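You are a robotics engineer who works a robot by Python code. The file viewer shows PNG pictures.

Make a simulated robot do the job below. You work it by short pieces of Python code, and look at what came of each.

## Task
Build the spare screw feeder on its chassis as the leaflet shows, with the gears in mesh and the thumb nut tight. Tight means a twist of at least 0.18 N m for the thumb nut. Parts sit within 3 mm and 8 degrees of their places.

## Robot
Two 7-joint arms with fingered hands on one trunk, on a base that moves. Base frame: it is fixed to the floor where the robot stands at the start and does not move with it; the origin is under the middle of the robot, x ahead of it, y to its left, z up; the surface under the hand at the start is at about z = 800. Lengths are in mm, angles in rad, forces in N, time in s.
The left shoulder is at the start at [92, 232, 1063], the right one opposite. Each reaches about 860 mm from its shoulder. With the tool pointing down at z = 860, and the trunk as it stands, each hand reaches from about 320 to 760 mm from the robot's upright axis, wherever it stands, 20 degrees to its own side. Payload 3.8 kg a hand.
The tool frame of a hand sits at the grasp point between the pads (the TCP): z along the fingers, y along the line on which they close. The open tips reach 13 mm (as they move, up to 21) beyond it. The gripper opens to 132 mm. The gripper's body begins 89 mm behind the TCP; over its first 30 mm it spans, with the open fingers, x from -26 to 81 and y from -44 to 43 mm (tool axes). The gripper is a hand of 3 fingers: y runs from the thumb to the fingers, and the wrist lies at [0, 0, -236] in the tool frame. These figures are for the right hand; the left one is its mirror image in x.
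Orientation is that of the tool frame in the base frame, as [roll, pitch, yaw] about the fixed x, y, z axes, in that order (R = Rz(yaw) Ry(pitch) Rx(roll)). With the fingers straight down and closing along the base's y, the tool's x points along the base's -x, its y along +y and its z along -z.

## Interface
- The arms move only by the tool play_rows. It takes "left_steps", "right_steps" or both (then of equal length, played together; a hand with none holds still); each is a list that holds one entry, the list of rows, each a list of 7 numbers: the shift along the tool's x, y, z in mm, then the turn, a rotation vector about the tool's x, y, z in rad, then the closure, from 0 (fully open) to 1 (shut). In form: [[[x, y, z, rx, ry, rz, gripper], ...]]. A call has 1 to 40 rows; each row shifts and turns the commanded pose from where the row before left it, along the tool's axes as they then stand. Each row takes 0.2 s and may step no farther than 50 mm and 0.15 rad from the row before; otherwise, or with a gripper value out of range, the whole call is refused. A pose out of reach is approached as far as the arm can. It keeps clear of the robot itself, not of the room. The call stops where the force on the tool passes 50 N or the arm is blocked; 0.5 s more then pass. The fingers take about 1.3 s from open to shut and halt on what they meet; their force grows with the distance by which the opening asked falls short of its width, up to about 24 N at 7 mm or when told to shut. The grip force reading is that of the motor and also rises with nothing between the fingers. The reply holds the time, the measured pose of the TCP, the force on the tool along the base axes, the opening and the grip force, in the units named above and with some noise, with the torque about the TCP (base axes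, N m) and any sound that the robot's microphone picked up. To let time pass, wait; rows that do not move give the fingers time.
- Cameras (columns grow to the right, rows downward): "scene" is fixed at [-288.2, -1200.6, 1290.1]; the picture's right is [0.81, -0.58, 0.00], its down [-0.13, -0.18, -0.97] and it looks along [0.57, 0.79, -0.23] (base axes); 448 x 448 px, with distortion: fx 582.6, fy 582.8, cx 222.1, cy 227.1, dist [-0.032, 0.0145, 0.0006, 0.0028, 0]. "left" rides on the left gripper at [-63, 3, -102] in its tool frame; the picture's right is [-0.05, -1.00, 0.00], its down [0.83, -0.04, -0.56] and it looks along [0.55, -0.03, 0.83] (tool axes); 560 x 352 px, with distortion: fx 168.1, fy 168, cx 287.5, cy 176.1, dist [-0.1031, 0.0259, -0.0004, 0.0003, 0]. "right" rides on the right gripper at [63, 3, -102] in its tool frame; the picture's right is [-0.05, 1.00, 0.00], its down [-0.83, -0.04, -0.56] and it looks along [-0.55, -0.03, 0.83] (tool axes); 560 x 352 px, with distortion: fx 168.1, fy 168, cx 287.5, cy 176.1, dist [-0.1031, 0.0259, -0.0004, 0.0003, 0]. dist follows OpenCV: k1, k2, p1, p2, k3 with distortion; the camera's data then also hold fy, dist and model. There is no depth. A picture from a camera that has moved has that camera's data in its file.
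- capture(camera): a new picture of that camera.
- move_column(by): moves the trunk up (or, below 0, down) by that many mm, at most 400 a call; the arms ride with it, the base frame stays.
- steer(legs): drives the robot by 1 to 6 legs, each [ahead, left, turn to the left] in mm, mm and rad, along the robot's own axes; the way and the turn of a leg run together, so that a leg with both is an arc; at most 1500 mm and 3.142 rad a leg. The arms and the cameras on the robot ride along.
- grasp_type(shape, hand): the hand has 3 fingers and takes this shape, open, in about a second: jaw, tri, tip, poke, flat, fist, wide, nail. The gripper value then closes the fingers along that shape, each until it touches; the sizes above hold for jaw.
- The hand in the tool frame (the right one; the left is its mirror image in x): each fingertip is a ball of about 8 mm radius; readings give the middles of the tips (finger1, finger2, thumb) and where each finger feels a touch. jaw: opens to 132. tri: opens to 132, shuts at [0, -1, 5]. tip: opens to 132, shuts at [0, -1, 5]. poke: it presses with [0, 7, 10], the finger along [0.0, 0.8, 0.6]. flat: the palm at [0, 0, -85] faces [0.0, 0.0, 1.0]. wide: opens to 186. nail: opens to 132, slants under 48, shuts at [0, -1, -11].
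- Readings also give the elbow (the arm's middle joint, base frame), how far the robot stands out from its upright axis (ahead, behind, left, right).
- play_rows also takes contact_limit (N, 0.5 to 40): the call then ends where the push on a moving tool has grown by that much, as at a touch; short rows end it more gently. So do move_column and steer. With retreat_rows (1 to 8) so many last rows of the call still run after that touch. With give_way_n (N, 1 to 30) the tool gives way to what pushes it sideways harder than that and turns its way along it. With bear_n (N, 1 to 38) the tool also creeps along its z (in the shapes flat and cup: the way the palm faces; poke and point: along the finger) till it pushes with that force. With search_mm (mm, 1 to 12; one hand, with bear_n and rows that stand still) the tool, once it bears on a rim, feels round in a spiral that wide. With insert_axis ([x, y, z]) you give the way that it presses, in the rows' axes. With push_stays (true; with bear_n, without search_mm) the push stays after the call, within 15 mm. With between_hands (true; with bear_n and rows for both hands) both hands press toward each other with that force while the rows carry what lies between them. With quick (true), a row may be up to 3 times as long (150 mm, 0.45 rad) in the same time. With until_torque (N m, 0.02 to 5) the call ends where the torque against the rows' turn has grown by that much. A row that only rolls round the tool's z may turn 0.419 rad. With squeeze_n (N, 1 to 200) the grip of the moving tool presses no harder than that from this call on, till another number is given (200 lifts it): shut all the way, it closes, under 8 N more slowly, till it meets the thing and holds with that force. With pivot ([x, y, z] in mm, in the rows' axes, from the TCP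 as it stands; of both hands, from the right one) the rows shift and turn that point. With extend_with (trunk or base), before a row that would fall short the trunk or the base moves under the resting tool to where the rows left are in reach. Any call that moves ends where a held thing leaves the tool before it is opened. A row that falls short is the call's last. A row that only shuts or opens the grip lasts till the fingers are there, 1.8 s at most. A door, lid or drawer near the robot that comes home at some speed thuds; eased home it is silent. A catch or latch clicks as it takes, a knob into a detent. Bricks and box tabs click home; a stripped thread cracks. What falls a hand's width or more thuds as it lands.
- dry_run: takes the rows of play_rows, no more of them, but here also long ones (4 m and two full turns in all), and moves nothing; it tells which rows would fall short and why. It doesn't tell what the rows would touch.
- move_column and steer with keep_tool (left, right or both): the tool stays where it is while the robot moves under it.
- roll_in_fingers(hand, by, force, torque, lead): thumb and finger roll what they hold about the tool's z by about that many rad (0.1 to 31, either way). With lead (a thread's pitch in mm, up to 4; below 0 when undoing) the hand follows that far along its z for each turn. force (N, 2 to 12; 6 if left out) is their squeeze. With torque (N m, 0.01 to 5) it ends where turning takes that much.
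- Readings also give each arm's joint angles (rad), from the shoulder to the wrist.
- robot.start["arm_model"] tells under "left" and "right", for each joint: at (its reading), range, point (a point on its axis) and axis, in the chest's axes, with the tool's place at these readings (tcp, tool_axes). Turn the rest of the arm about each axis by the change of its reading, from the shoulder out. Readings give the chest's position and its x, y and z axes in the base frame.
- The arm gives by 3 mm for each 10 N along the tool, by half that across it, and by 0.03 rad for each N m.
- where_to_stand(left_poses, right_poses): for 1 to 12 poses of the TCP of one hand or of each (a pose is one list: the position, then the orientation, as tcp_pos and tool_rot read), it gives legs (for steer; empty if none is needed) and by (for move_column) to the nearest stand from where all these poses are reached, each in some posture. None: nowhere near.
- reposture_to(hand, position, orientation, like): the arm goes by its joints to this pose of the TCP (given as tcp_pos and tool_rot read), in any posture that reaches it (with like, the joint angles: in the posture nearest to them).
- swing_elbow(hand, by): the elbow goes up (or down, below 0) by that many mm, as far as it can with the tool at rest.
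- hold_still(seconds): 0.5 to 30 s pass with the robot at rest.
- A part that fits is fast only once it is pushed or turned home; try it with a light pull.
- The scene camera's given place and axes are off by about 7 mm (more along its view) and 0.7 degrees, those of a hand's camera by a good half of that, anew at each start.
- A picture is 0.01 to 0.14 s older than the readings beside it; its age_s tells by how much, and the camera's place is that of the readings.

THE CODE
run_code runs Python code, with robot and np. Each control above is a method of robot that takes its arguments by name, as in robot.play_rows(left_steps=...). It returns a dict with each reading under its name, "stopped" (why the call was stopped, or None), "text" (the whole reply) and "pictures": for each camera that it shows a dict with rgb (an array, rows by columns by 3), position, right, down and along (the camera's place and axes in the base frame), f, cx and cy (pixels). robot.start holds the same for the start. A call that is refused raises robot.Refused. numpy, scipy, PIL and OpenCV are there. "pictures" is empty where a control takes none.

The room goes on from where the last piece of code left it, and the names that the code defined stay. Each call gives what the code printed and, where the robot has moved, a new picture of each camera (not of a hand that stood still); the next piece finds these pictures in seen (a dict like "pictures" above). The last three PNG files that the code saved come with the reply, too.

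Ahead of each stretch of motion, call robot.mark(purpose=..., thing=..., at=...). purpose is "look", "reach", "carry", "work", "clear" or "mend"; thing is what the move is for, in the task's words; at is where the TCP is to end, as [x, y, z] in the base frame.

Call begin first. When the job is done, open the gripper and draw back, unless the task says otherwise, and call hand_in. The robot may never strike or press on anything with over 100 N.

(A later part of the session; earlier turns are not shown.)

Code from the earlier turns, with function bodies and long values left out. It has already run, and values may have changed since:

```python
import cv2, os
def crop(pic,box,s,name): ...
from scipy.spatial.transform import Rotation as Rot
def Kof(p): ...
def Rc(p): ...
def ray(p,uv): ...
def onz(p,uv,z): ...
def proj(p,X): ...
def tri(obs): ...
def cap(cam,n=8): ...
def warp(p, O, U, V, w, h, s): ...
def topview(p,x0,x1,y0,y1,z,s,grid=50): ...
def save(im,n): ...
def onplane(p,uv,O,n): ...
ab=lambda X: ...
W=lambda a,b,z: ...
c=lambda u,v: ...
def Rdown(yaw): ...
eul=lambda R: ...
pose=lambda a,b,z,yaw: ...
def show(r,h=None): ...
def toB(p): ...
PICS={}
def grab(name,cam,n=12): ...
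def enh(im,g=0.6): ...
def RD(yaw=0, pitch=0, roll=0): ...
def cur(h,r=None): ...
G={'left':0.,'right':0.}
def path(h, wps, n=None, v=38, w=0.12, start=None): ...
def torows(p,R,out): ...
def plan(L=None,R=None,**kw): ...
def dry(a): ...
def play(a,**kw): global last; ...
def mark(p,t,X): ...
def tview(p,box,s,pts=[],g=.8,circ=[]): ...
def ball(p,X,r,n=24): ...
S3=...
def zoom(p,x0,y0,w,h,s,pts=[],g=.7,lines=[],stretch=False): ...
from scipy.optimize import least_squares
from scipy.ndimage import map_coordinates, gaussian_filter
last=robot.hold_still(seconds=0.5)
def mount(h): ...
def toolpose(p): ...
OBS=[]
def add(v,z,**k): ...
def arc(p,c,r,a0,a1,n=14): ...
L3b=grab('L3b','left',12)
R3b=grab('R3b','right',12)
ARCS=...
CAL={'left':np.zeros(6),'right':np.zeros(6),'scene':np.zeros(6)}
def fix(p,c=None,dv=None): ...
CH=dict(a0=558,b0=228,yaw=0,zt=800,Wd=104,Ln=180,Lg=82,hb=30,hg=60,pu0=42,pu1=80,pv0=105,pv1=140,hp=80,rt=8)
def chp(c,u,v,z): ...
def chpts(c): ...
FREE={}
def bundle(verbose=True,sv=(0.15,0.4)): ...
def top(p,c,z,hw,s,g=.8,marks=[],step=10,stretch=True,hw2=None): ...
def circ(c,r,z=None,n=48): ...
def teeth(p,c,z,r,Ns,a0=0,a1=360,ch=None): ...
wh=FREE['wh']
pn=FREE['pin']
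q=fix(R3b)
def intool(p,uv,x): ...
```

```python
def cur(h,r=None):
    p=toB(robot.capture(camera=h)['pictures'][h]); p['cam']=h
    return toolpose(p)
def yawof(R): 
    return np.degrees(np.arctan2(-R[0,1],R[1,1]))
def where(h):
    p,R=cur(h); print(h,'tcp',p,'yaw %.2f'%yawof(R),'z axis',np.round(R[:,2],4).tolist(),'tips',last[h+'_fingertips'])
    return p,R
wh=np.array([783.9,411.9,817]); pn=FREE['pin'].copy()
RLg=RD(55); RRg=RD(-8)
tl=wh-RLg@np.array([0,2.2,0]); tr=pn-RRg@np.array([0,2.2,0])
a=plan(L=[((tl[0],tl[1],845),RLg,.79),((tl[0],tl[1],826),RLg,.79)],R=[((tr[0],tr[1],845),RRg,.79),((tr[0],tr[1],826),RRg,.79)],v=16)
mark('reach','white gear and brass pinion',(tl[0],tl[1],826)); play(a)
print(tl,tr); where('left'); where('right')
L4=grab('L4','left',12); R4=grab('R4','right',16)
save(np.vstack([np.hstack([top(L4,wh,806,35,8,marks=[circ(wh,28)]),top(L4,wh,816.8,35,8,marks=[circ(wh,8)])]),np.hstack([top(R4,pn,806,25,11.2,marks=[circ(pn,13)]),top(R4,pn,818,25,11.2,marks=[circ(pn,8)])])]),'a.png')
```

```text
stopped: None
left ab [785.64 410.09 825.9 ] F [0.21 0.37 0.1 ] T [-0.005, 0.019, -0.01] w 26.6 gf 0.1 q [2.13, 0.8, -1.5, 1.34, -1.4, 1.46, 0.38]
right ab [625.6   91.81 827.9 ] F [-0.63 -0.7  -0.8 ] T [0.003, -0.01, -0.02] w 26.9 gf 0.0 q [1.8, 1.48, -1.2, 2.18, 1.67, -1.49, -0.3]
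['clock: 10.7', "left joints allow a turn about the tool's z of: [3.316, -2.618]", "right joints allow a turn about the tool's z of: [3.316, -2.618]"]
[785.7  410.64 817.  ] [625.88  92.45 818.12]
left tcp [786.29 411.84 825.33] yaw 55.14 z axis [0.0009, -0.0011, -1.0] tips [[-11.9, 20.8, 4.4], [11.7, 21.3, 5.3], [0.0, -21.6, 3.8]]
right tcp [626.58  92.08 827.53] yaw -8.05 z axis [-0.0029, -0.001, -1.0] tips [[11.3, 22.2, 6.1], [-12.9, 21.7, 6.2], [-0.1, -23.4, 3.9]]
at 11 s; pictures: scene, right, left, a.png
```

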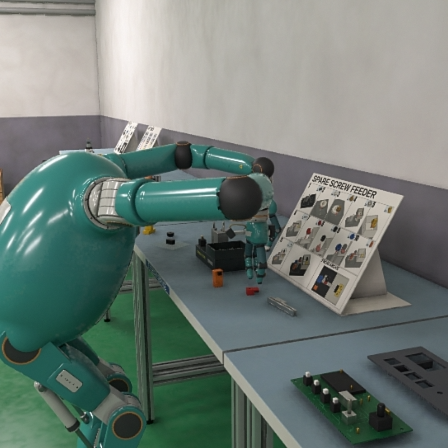

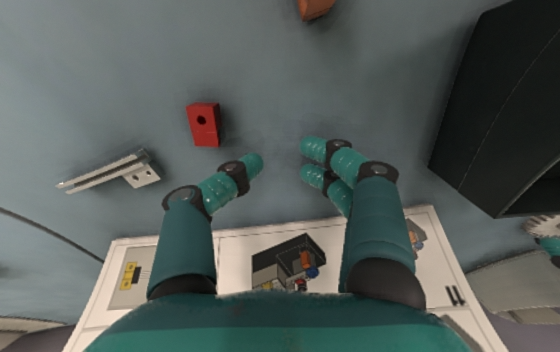

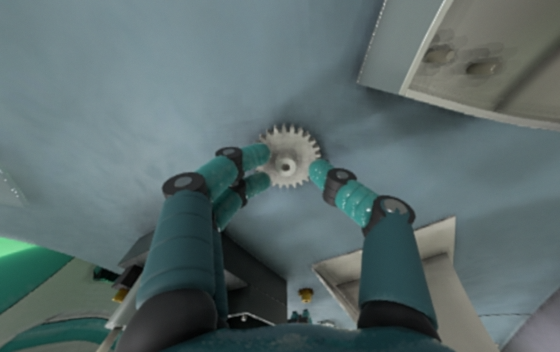

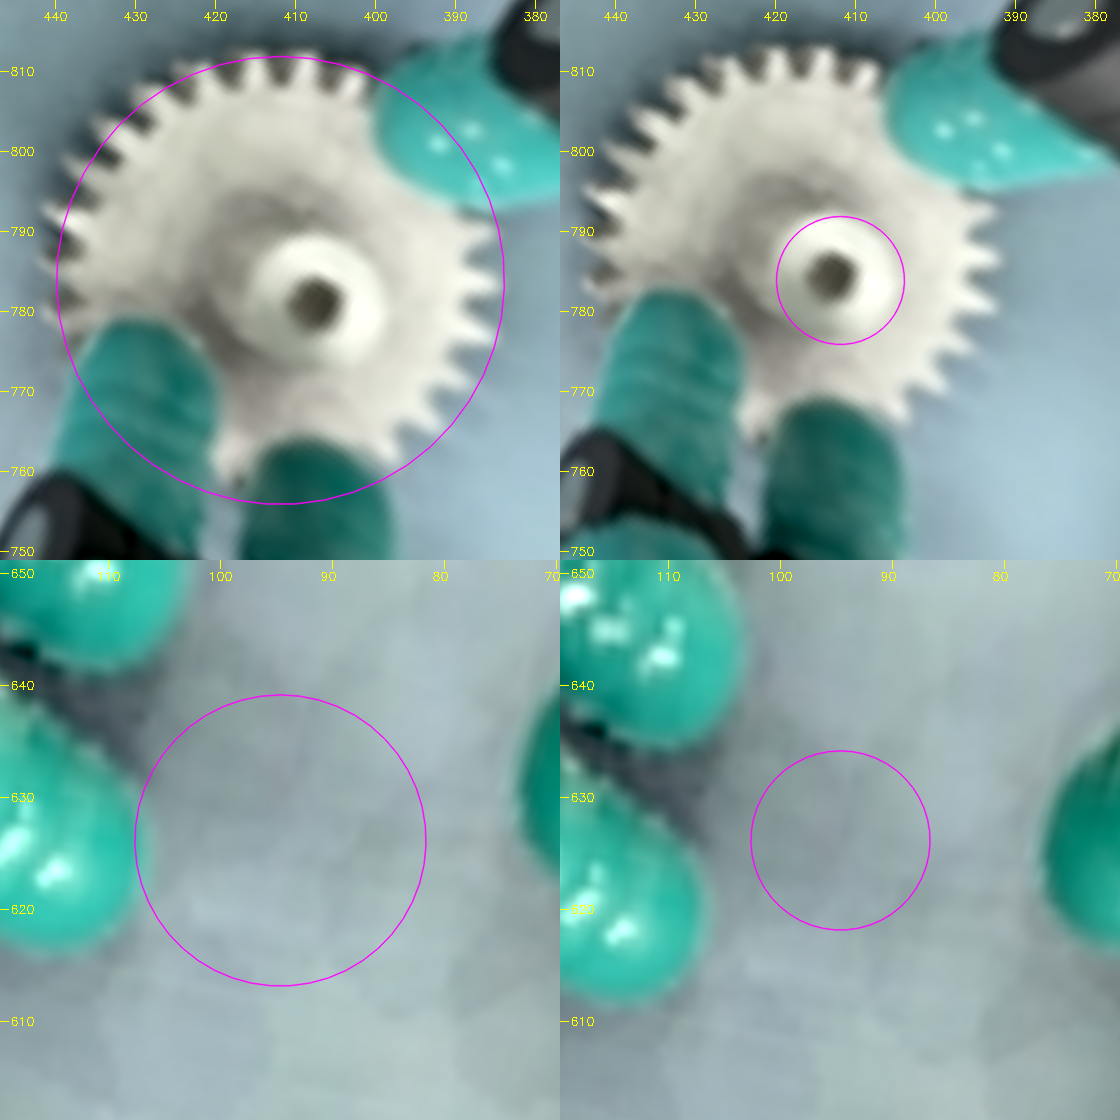

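```python
S4=grab('S4','scene',4); R4b=grab('R4b','right',6); L4b=grab('L4b','left',6)
pts=lambda p:proj(fix(p),[pn,[pn[0],pn[1],800],FREE['red']])
save(zoom(L4b,270,275,70,60,14,pts(L4b)),'a.png'); save(zoom(S4,225,245,65,60,15,pts(S4)),'b.png'); save(zoom(R4b,0,0,560,352,2.5,pts(R4b)),'c.png')
print(last['text'])
```

```text
clock: 10.7
left_tcp_pos: [867.3, 182.2, 825.9]
left_tool_rot: [-3.139, -0.002, -2.454]
left_force: [0.3, 0.3, 0.1]
left_ft_torque: [0.0, 0.02, -0.01]
left_grip_width: 26.6
left_grasp_force: 0.1
left_shape: jaw
left_fingertips: [[-11.9, 20.8, 4.4], [11.7, 21.3, 5.3], [0.0, -21.6, 3.8]]
left_joint angles: [2.126, 0.796, -1.503, 1.337, -1.398, 1.456, 0.379]
left_elbow: [751.7, 454.0, 1089.8]
right_tcp_pos: [627.1, -80.9, 827.9]
right_tool_rot: [-3.14, -0.002, 2.73]
right_force: [-0.8, -0.5, -0.8]
right_ft_torque: [0.0, -0.01, -0.02]
right_grip_width: 26.9
right_grasp_force: 0.0
right_shape: jaw
right_fingertips: [[11.3, 22.2, 6.1], [-12.9, 21.7, 6.2], [-0.1, -23.4, 3.9]]
right_joint angles: [1.799, 1.48, -1.204, 2.178, 1.67, -1.489, -0.298]
right_elbow: [412.2, -289.3, 1086.5]
left joints allow a turn about the tool's z of: [3.316, -2.618]
right joints allow a turn about the tool's z of: [3.316, -2.618]
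trunk travel left (down, up): [-344.0, 137.0]
robot x, y, heading: [276.1, 264.9, -0.269]
stands out: [653.0, 280.0, 381.0, 565.0]
chest position: [320.7, 255.0, 1043.8]
chest axes: [[0.8386, -0.2317, -0.493], [0.2663, 0.9639, 0.0], [0.4752, -0.1313, 0.87]]
at 11 s; pictures: a.png, b.png, c.png
```

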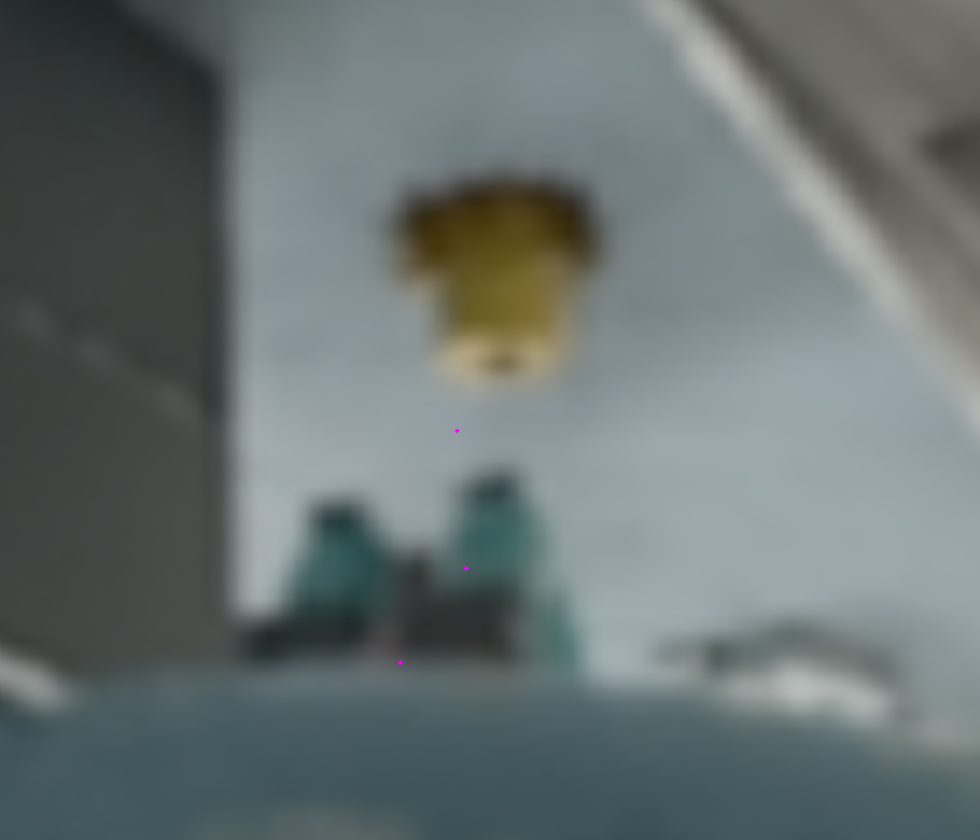

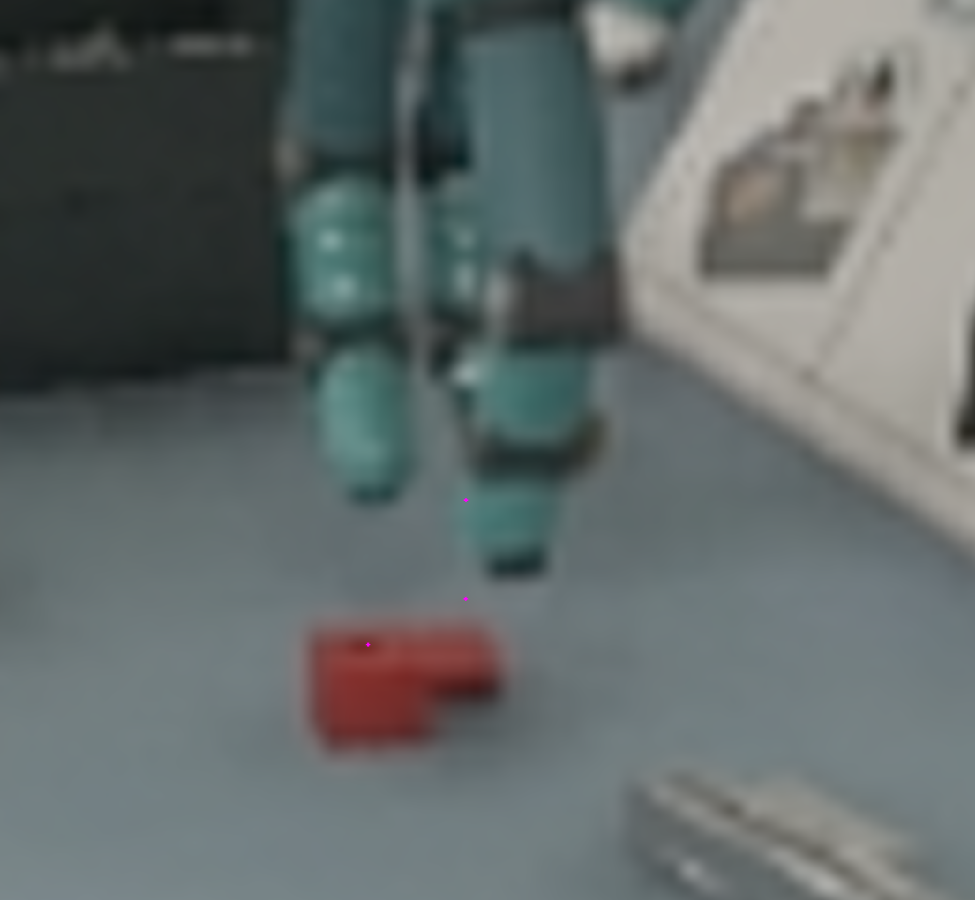

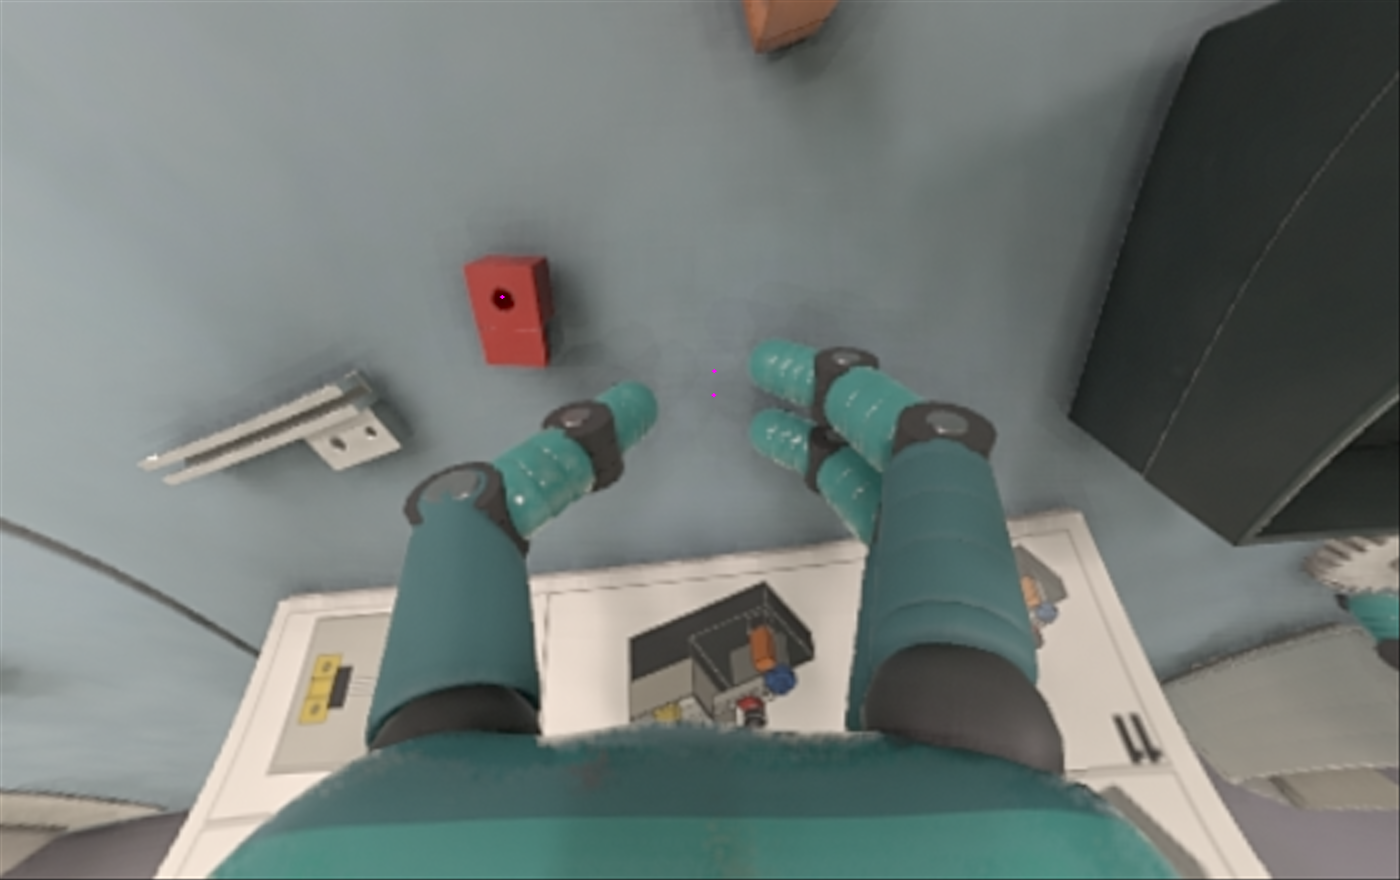

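```python
X=onz(fix(L4b),(270+500/14,275+360/14),818); print(X)
print(proj(fix(R4b),X),proj(fix(S4),X))
save(np.hstack([top(L4b,X,818,60,5,step=20),top(R4b,X,818,60,5,step=20)]),'a.png')
```

```text
[670.83 168.03 818.  ]
[[375.31 187.68]] [[260.21 268.82]]
at 11 s; pictures: a.png
```

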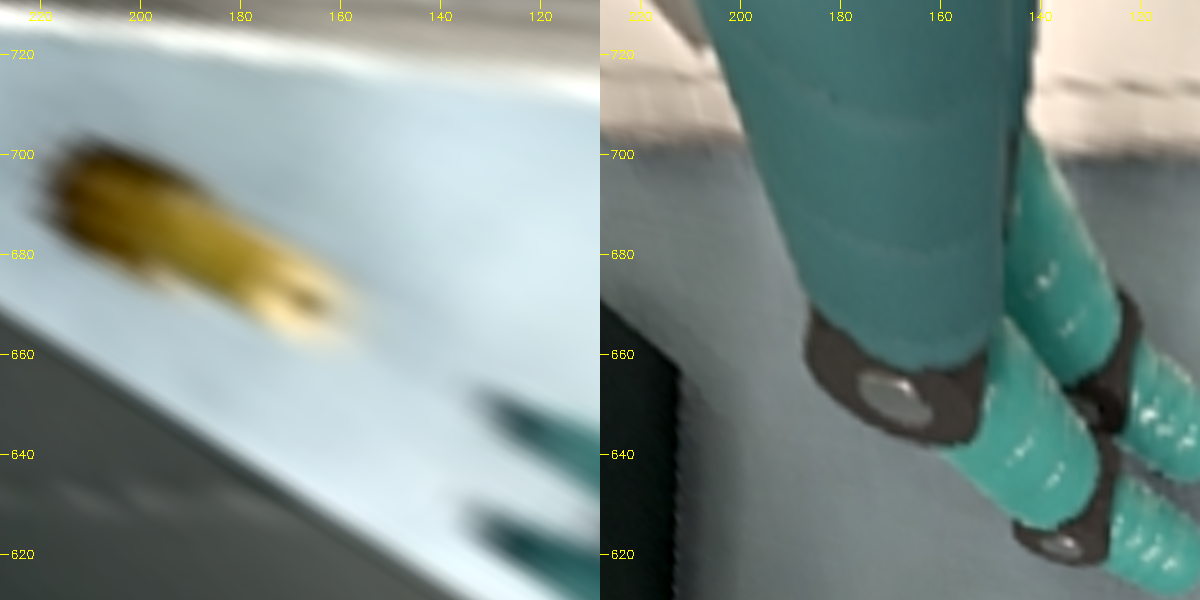

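```python
pr,_=cur('right')
a=plan(R=[((pr[0]+6,pr[1]+10,846),RD(-16),.75),((669,166,848),RD(-50),.75)],v=24)
mark('mend','brass pinion',(669,166,848)); play(a); where('right')
R5=grab('R5','right',16)
pl,Rl=cur('left')
def down(h,dz,step=2,R=None,dxy=(0,0),g=None):
    p,R0=cur(h); n=int(np.ceil(abs(dz)/step)); d=np.array([dxy[0],dxy[1],0.]); R=R0 if R is None else R
    return {h:torows(p,R0,[(p+d+np.array([0,0,-dz*(i+1)/n]),R,G[h] if g is None else g) for i in range(n)])}
mark('reach','white gear',(pl[0],pl[1],819)); play(down('left',10,1.5),contact_limit=2.5); where('left')
save(np.hstack([top(R5,X,806,30,9),top(R5,X,818,30,9)]),'a.png')
```

```text
stopped: None
right ab [668.74 165.23 848.2 ] F [-0.63  0.76  0.1 ] T [0.0, 0.0, -0.04] w 32.5 gf 0.0 q [1.9, 1.21, -1.22, 1.99, 1.66, -1.57, 0.52]
['clock: 12.7', "right joints allow a turn about the tool's z of: [2.443, -3.491]"]
right tcp [667.2  165.1  848.36] yaw -49.69 z axis [-0.0006, 0.0003, -1.0] tips [[11.4, 24.2, 5.7], [-12.0, 24.0, 5.7], [-0.8, -26.1, 3.4]]
stopped: stopped in row 5 (left hand): the force on the tool changed by as much as was asked; the commanded pose now lies on the row's line, as far along as the tool got
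left ab [785.77 408.88 822.  ] F [ 0.81 -0.29  0.8 ] T [0.058, 0.016, -0.03] w 27.3 gf 0.0 q [2.11, 0.78, -1.51, 1.33, -1.41, 1.44, 0.38]
['clock: 14.3', "left joints allow a turn about the tool's z of: [3.316, -2.618]", "stopped in row 5 (left hand): the force on the tool changed by as much as was asked; the commanded pose now lies on the row's line, as far along as the tool got"]
left tcp [785.86 410.69 821.73] yaw 55.20 z axis [0.0012, -0.0014, -1.0] tips [[-12.0, 21.1, 5.3], [12.6, 22.2, 5.2], [0.1, -23.9, 3.9]]
at 14 s; pictures: scene, right, left, a.png
```

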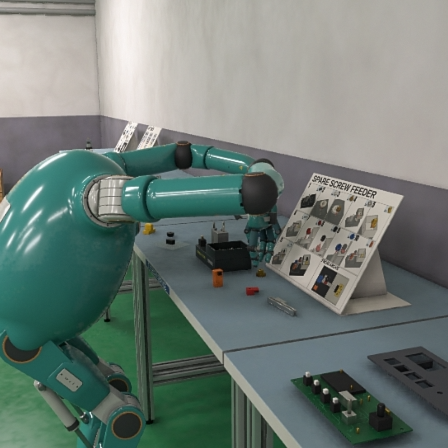

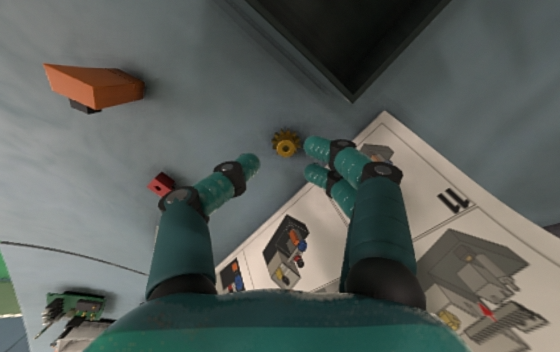

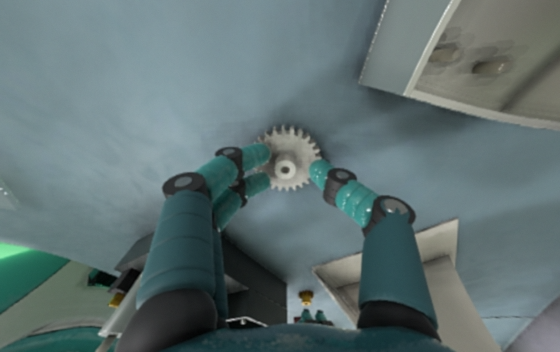

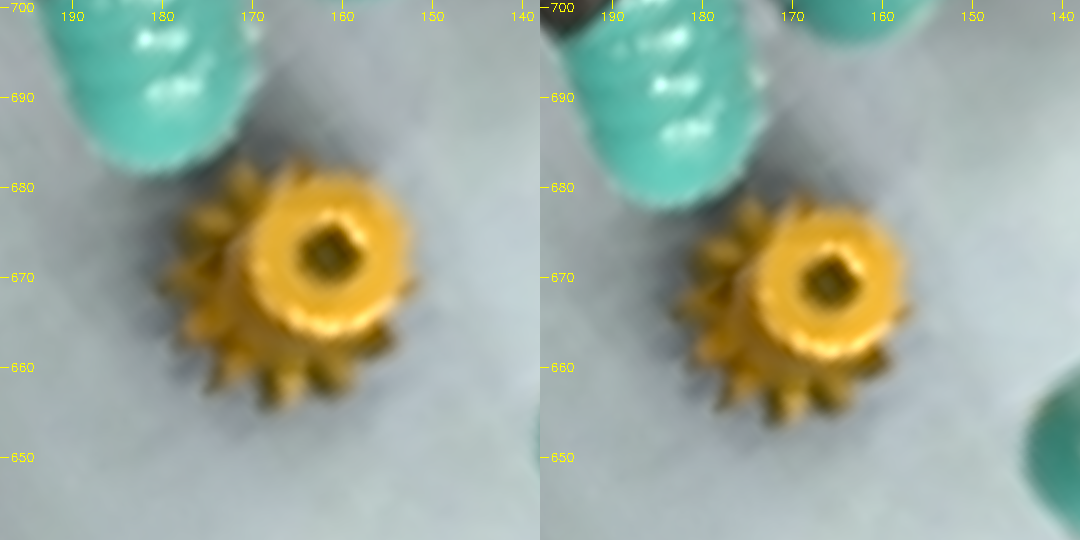

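```python
L5=grab('L5','left',16); S5=grab('S5','scene',4)
save(zoom(L5,235,115,110,95,11),'a.png')
save(zoom(R5,230,60,190,140,7),'b.png')
save(zoom(L5,190,215,160,115,8),'c.png')
```

```text
at 14 s; pictures: a.png, b.png, c.png
```

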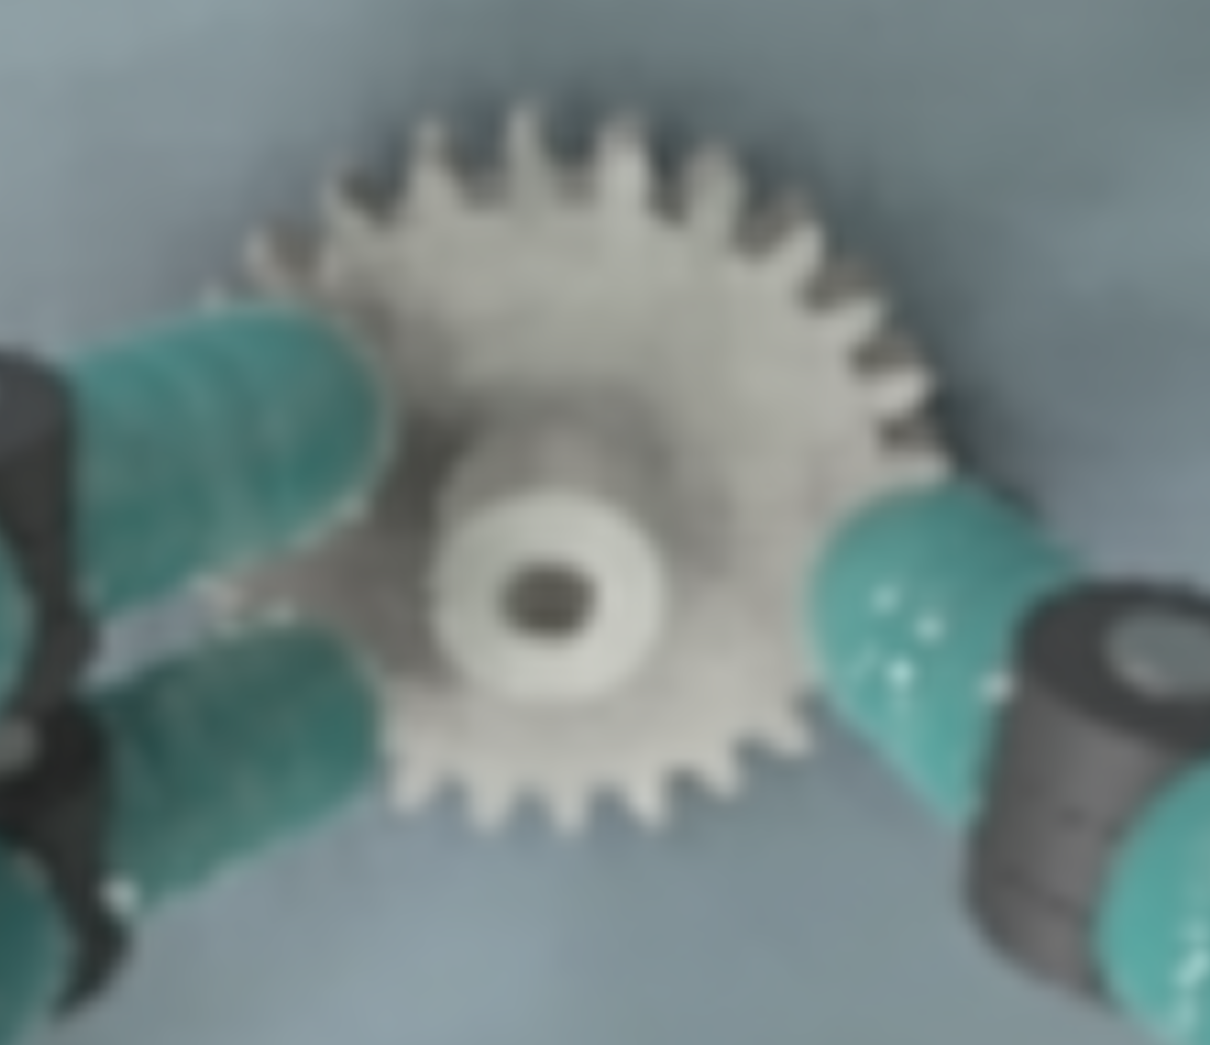

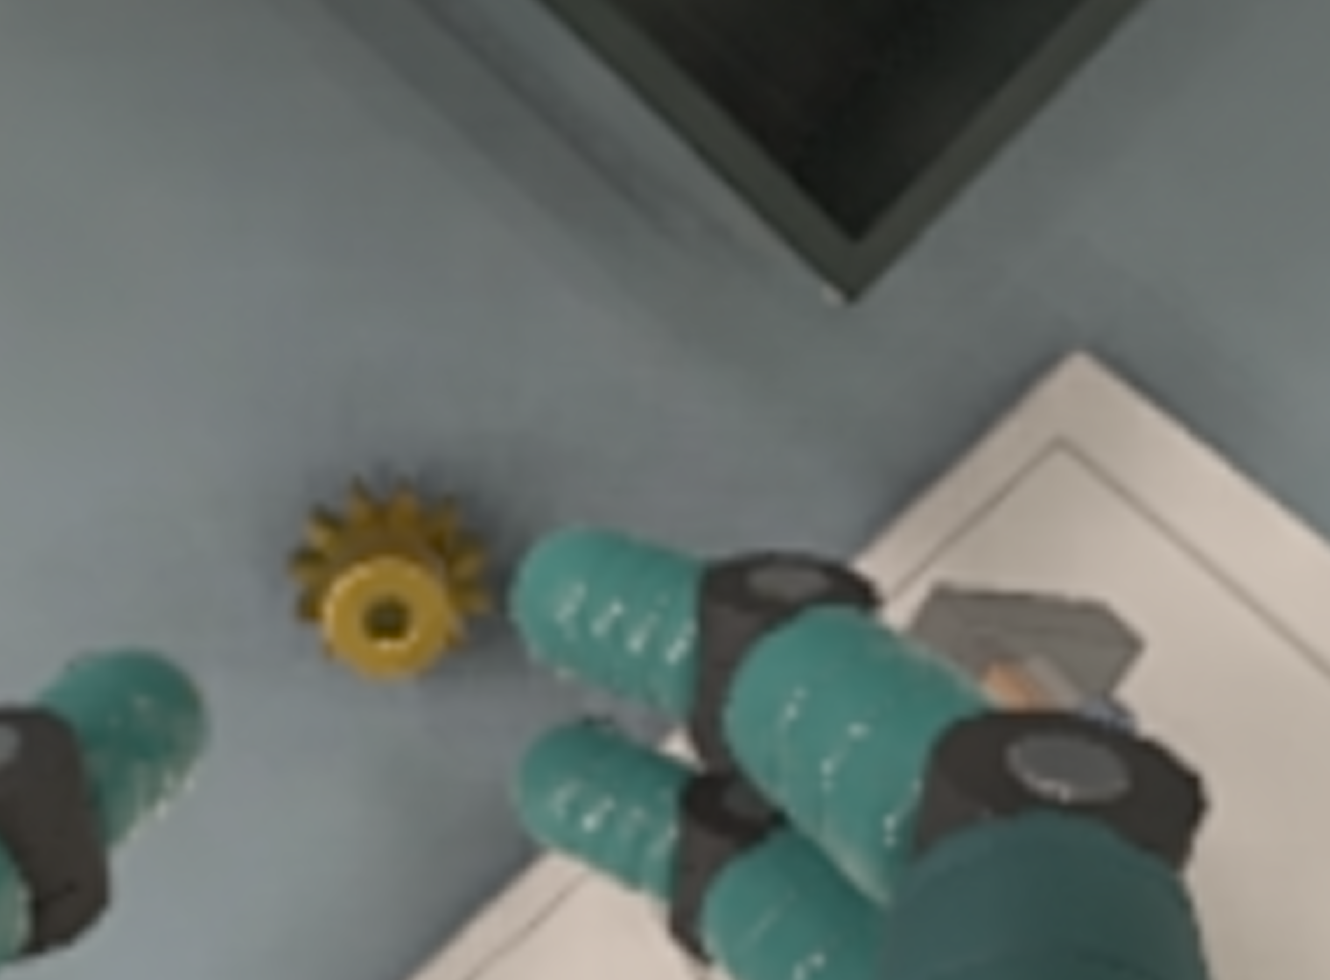

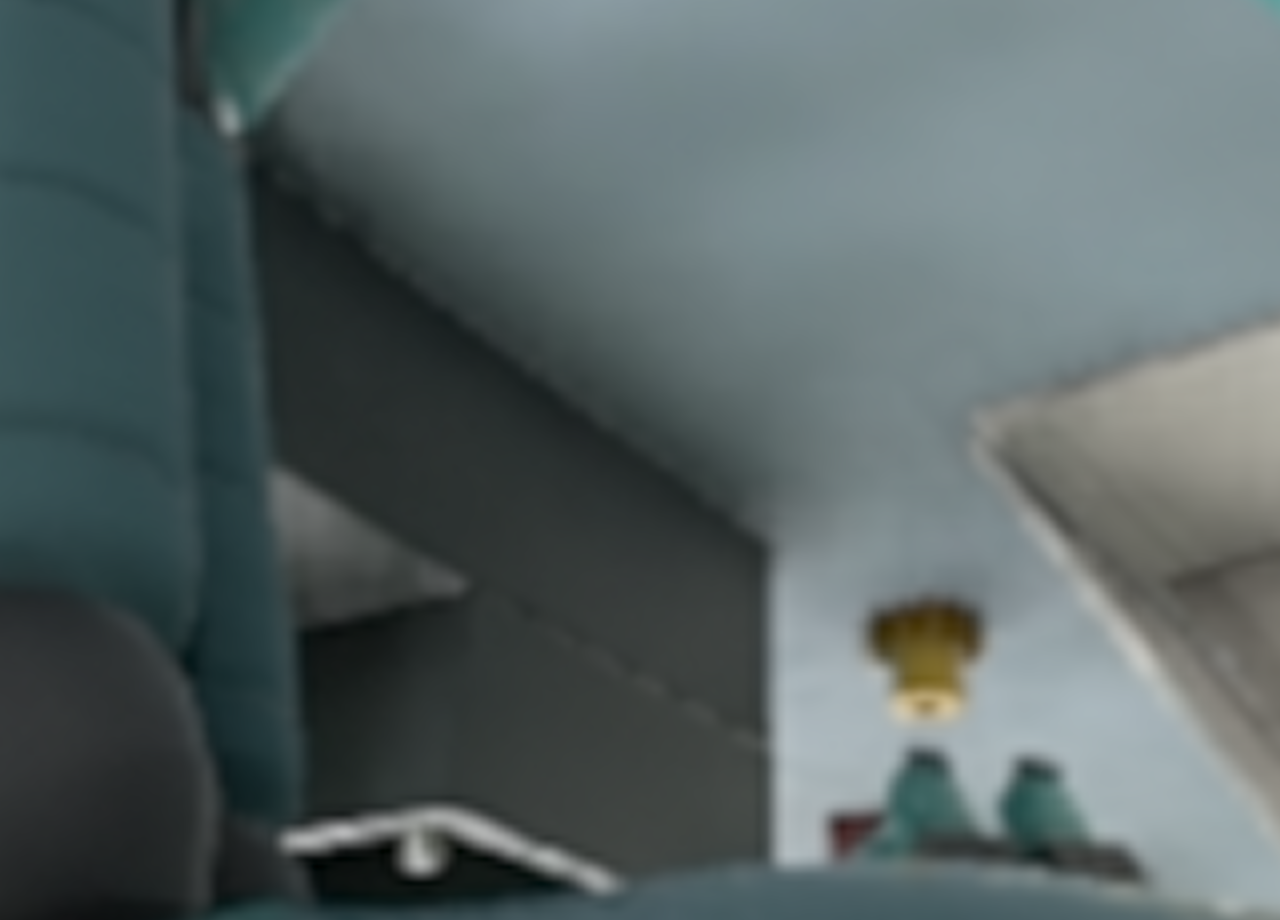

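```python
add('L5',(235,115,11),wh=(548,600)); add('R5',(230,60,7),gBR=(850,303),pin2=(386,620)); add('L5',(190,215,8),pin2=(926,705),bBR=(768,545),s2=(420,856),gBL=(438,806))
add('R4b',(0,0,2.5),red=(503,299),bFR=(1203,37),bBR=(1070,415),gBR=(1238,545),rh1=(371,432),rh2=(337,443))
bundle()
wh=FREE['wh']; pn=FREE['pin2']
q=fix(L5); q2=fix(R5)
save(np.hstack([zoom(L5,250,115,80,85,9,lines=[proj(q,circ(wh,28,806)),proj(q,circ(wh,8,806)),proj(q,circ(wh,8))]),zoom(R5,265,120,40,42.5,18,lines=[proj(q2,circ(pn,14,806)),proj(q2,circ(pn,8,806)),proj(q2,circ(pn,8))])]),'a.png')
tips=[q2['tp']+q2['tR']@np.array(t) for t in [[-12,24,5.7],[12,24,5.7]]]
save(zoom(L5,290,280,45,45,20,np.vstack([ball(q,t,8,16) for t in tips]),lines=[proj(q,circ(pn,14,806)),proj(q,circ(pn,14,800)),proj(q,circ(pn,8))]),'b.png')
```

```text
cost 88.25722401332338 rms 0.35326417059929494
left [-1.63  1.44  2.26  8.37  3.54  0.06] +- [0.41 0.36 0.54 1.47 1.74 1.39]
right [-1.52  3.89 -4.54 -2.35 -0.59  1.  ] +- [0.35 0.3  0.58 1.46 1.54 1.5 ]
scene [-6.35 -7.24  2.34  6.29  8.01 -6.25] +- [5.49 5.77 5.79 3.18 4.81 2.65]
{'a0': 559.48, 'b0': 226.6, 'yaw': -1.13, 'zt': 804.43, 'Wd': 108.03, 'Ln': 187.91, 'Lg': 83.71, 'hb': 35.07, 'hg': 63.55, 'pu0': 45.77, 'pu1': 80.44, 'pv0': 111.58, 'pv1': 149.05, 'hp': 83.02, 'rt': 7.82}
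pin [626.28  94.81 818.52] +- [0.55 0.41 1.1 ]
pin2 [669.44 165.99 818.25] +- [0.44 0.54 0.97]
post [616.47 395.13 908.6 ] +- [0.46 0.5  0.9 ]
red [584.93  40.8  814.58] +- [0.42 0.57 1.13]
rh1 [620.32 -38.28 807.49] +- [0.79 1.7  1.86]
rh2 [621.53 -54.68 808.75] +- [0.86 2.   1.94]
s1 [587.07 266.2  860.24] +- [0.36 0.49 0.67]
s2 [625.42 265.28 859.73] +- [0.4  0.41 0.65]
wh [783.71 411.86 817.06] +- [0.36 0.4  0.79]
big [('R1', 'wh', [0.9, 0.6]), ('R3', 'tFR', [-0.0, 0.7]), ('L3', 'bBR', [-0.0, 1.0]), ('S1', 'gFL', [-0.9, -0.6]), ('S1', 'tFL', [-0.1, -0.7]), ('S1', 'pBR', [0.7, -0.0]), ('L5', 'gBL', [0.7, 0.4]), ('R4b', 'bFR', [-0.3, -1.5]), ('R4b', 'bBR', [-0.5, 1.3])]
arcs [('L3b', 0.1, 0.5), ('L3b', 0.4, 0.68), ('L3b', 0.02, 0.33), ('R3b', -0.36, 0.41), ('R3b', -0.02, 0.24), ('R3b', 0.6, 0.38), ('R1', 0.33, 0.07), ('R1', -0.04, 0.53), ('R1', 0.36, 0.57), ('L1', -0.47, 0.04), ('L1', 0.04, 0.44), ('L1', -0.47, 0.58)]
at 14 s; pictures: a.png, b.png
```

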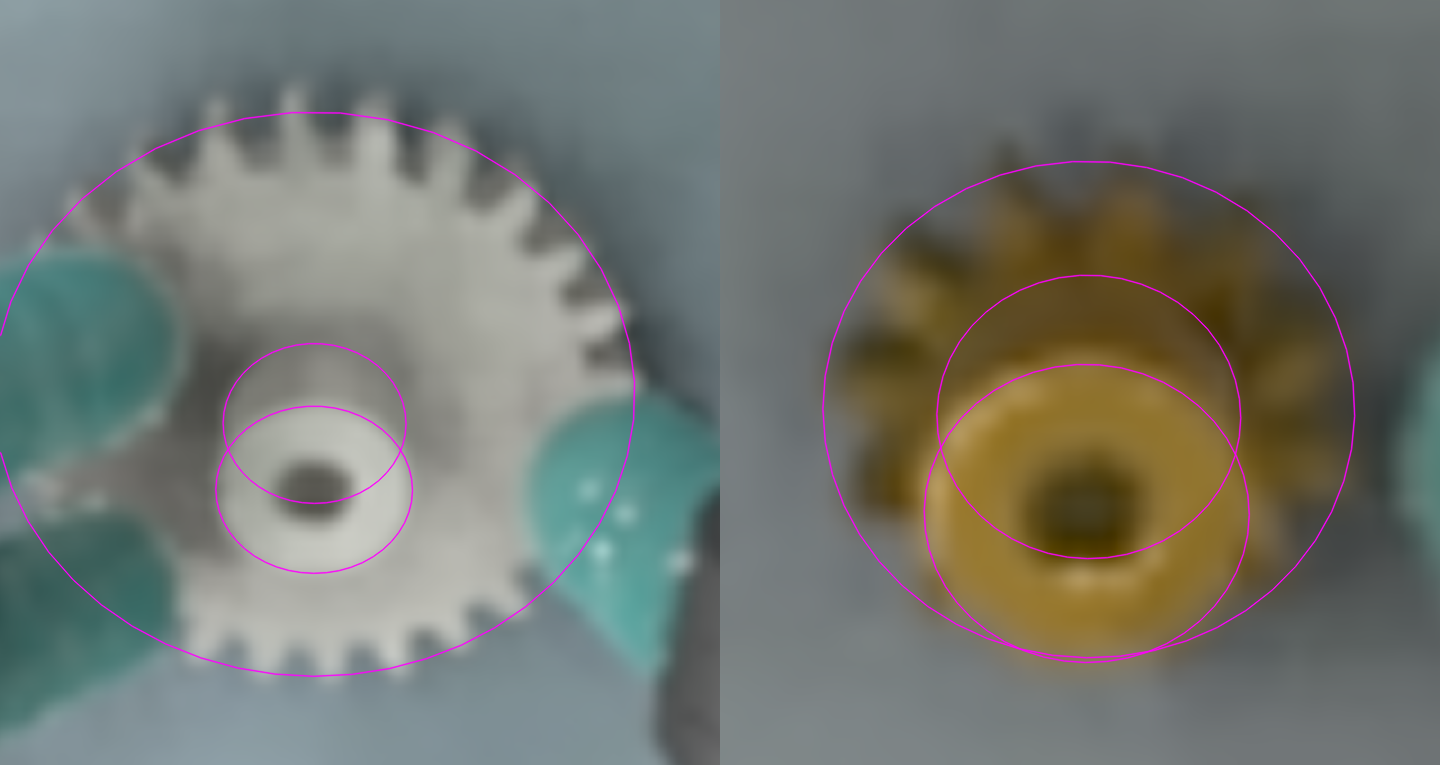

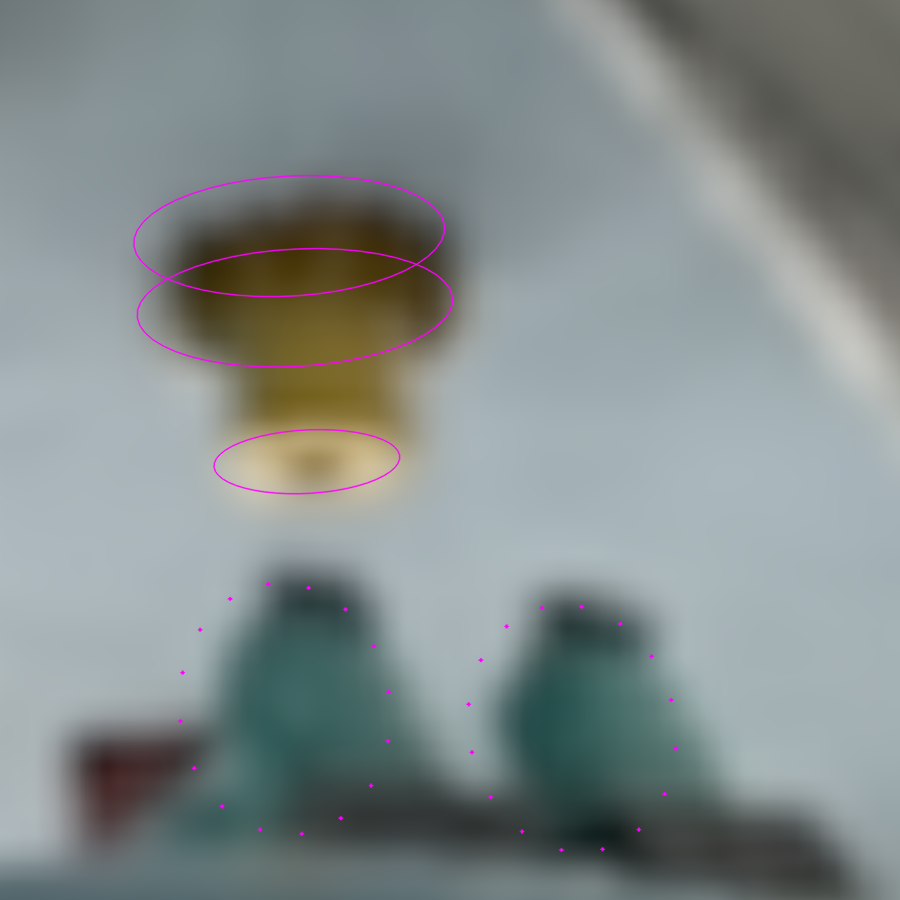

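```python
def still(h,g,n=1): return {h:[[0,0,0,0,0,0,g]]*n}
mark('reach','white gear',cur('left')[0])
play(still('left',1.0),squeeze_n=12,bear_n=3); where('left')
print([l for l in last['text'].split('\n') if l.startswith('left')])
L6=grab('L6','left',10); save(zoom(L6,235,115,110,95,9),'a.png')
```

```text
stopped: None
left ab [785.24 408.94 821.8 ] F [-0.09  0.7   0.4 ] T [0.025, 0.059, 0.02] w 11.3 gf 12.2 q [2.11, 0.79, -1.51, 1.33, -1.41, 1.44, 0.38]
['clock: 15.8', "left joints allow a turn about the tool's z of: [3.316, -2.618]"]
left tcp [785.41 410.73 821.55] yaw 55.20 z axis [0.0024, -0.0025, -1.0] tips [[-11.8, 9.5, 5.5], [11.5, 10.3, 5.3], [0.0, -17.3, 3.9]]
['left_tcp_pos: [866.6, 181.2, 821.8]', 'left_tool_rot: [-3.138, 0.0, -2.454]', 'left_force: [0.1, 0.7, 0.4]', 'left_ft_torque: [0.04, 0.05, 0.02]', 'left_grip_width: 11.3', 'left_grasp_force: 12.2', 'left_shape: jaw', 'left_fingertips: [[-11.8, 9.5, 5.5], [11.5, 10.3, 5.3], [0.0, -17.3, 3.9]]', 'left_touch: [[-9.3, 7.5, 10.4], [6.8, 6.2, 6.8], [0.6, -19.9, 14.2]]', 'left_joint angles: [2.107, 0.787, -1.508, 1.333, -1.407, 1.438, 0.377]', 'left_elbow: [747.8, 454.3, 1091.2]', "left joints allow a turn about the tool's z of: [3.316, -2.618]"]
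at 16 s; pictures: scene, left, a.png
```

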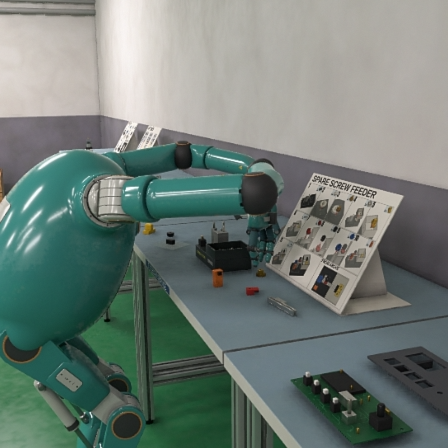

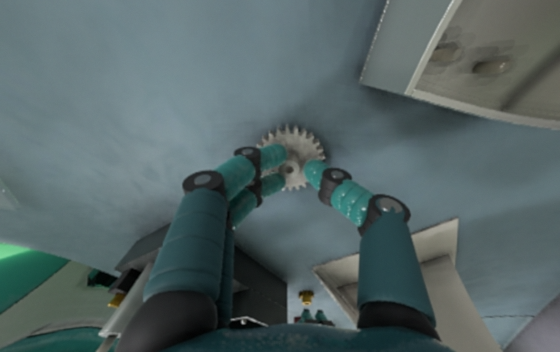

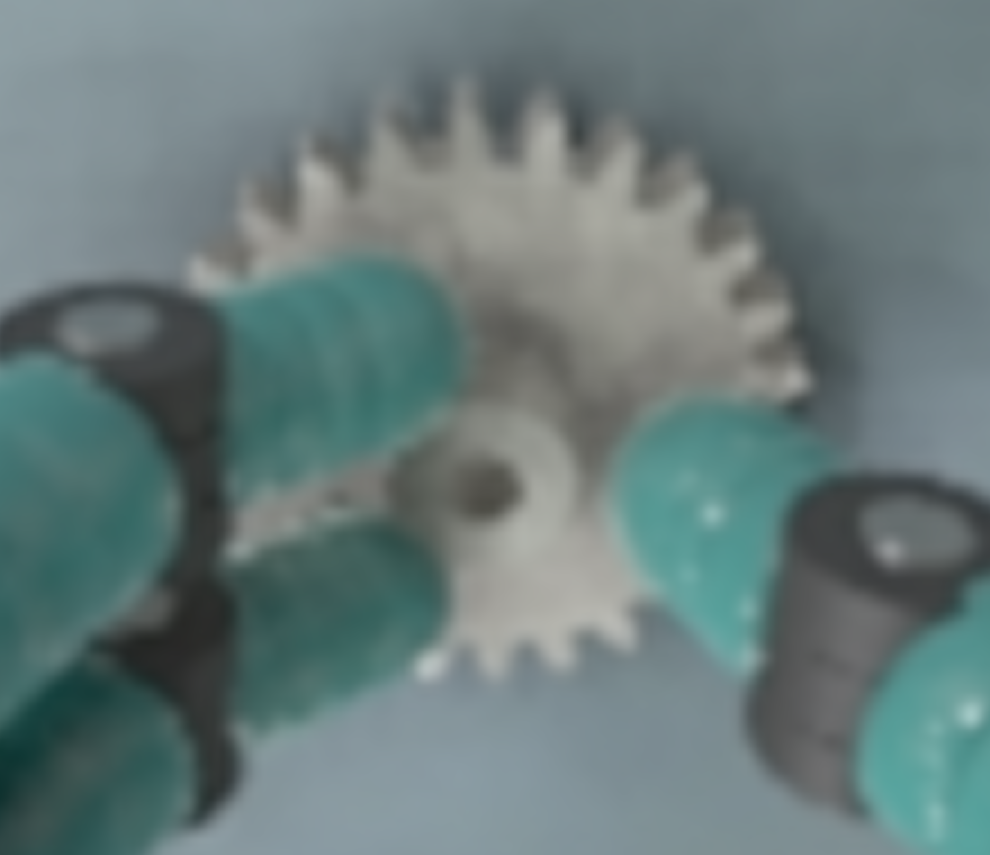

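```python
def touch(h): print([l for l in last['text'].split('\n') if l.startswith(h+'_touch')])
mark('carry','white gear',cur('left')[0]+[0,0,4])
play({'left':[[0,0,-.6,0,0,0,1],[0,0,-.4,0,0,0,1],[0,0,-.4,0,0,0,1],[0,0,-.6,0,0,0,1],[0,0,-2,0,0,0,1]]}); where('left'); touch('left')
L7=grab('L7','left',10); save(zoom(L7,235,115,110,95,9),'a.png')
```

```text
stopped: None
left ab [787.93 408.24 824.  ] F [-0.23  0.45  0.5 ] T [-0.004, -0.022, -0.05] w 8.1 gf 12.2 q [2.11, 0.78, -1.51, 1.33, -1.4, 1.44, 0.38]
['clock: 17.3', "left joints allow a turn about the tool's z of: [3.316, -2.618]"]
left tcp [785.72 411.03 824.27] yaw 55.10 z axis [-0.0006, -0.001, -1.0] tips [[-11.7, 6.1, 3.4], [12.3, 7.1, 4.2], [-0.2, -14.7, 3.5]]
['left_touch: [[-7.4, 3.1, 4.0], [6.0, 5.5, 3.9], [-0.8, -7.9, 4.0]]']
at 17 s; pictures: scene, left, a.png
```

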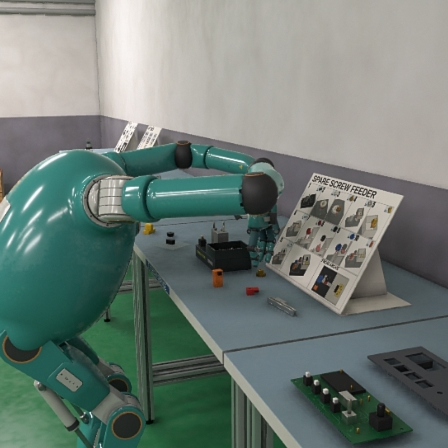

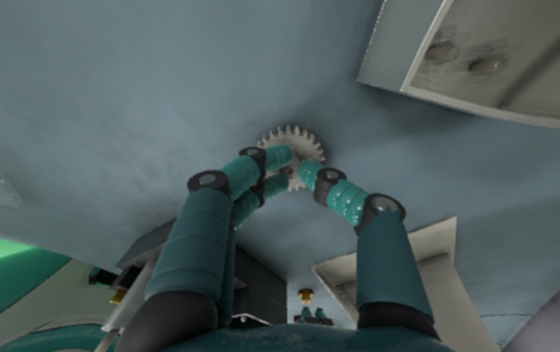

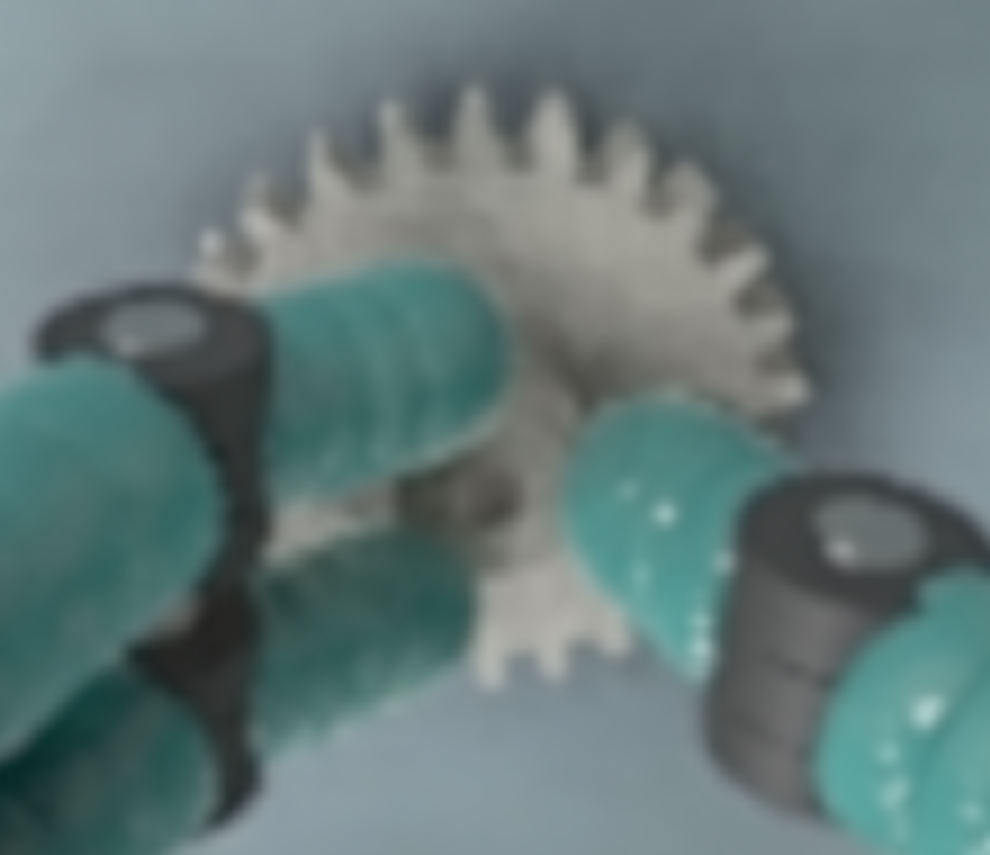

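```python
pl,Rl=cur('left'); RRg=RD(-50); tr=pn-RRg@np.array([0,1.2,0])
a=plan(L=[((pl[0],pl[1],850),Rl,1),((pl[0]-15,pl[1]-10,890),Rl,1)],R=[((tr[0],tr[1],838),RRg,.78),((tr[0],tr[1],822),RRg,.78)],v=12)
mark('reach','brass pinion',(tr[0],tr[1],822)); play(a); print(tr); where('left'); touch('left'); where('right'); touch('right')
R6=grab('R6','right',16); L8=grab('L8','left',16)
save(np.hstack([top(R6,pn,807,25,11,marks=[circ(pn,13)]),top(R6,pn,818.3,25,11,marks=[circ(pn,8.3)])]),'a.png')
save(zoom(L8,235,115,110,95,9),'b.png')
```

```text
stopped: None
left ab [772.25 400.82 890.6 ] F [ 0.03 -0.1  -0.7 ] T [0.001, -0.041, -0.02] w 8.0 gf 11.8 q [2.21, 0.81, -1.46, 1.37, -1.34, 1.55, 0.42]
right ab [669.06 165.21 822.2 ] F [-0.15  0.17  0.3 ] T [-0.01, -0.003, 0.06] w 28.7 gf 0.1 q [1.85, 1.2, -1.23, 1.99, 1.61, -1.53, 0.52]
['clock: 19.3', "left joints allow a turn about the tool's z of: [3.316, -2.618]", "right joints allow a turn about the tool's z of: [2.443, -3.491]"]
[668.52 165.22 818.25]
left tcp [771.66 400.5  891.07] yaw 55.16 z axis [0.0027, -0.003, -1.0] tips [[-11.7, 6.1, 3.4], [12.3, 7.1, 4.2], [-0.2, -14.7, 3.5]]
['left_touch: [[-7.5, 3.4, 4.3], [6.3, 4.9, 4.0], [0.1, -8.4, 4.3]]']
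right tcp [669.02 164.02 822.34] yaw -50.04 z axis [0.0007, -0.0002, -1.0] tips [[12.5, 23.0, 4.5], [-12.4, 23.1, 5.3], [0.9, -23.6, 3.9]]
[]
at 19 s; pictures: scene, right, left, a.png, b.png
```

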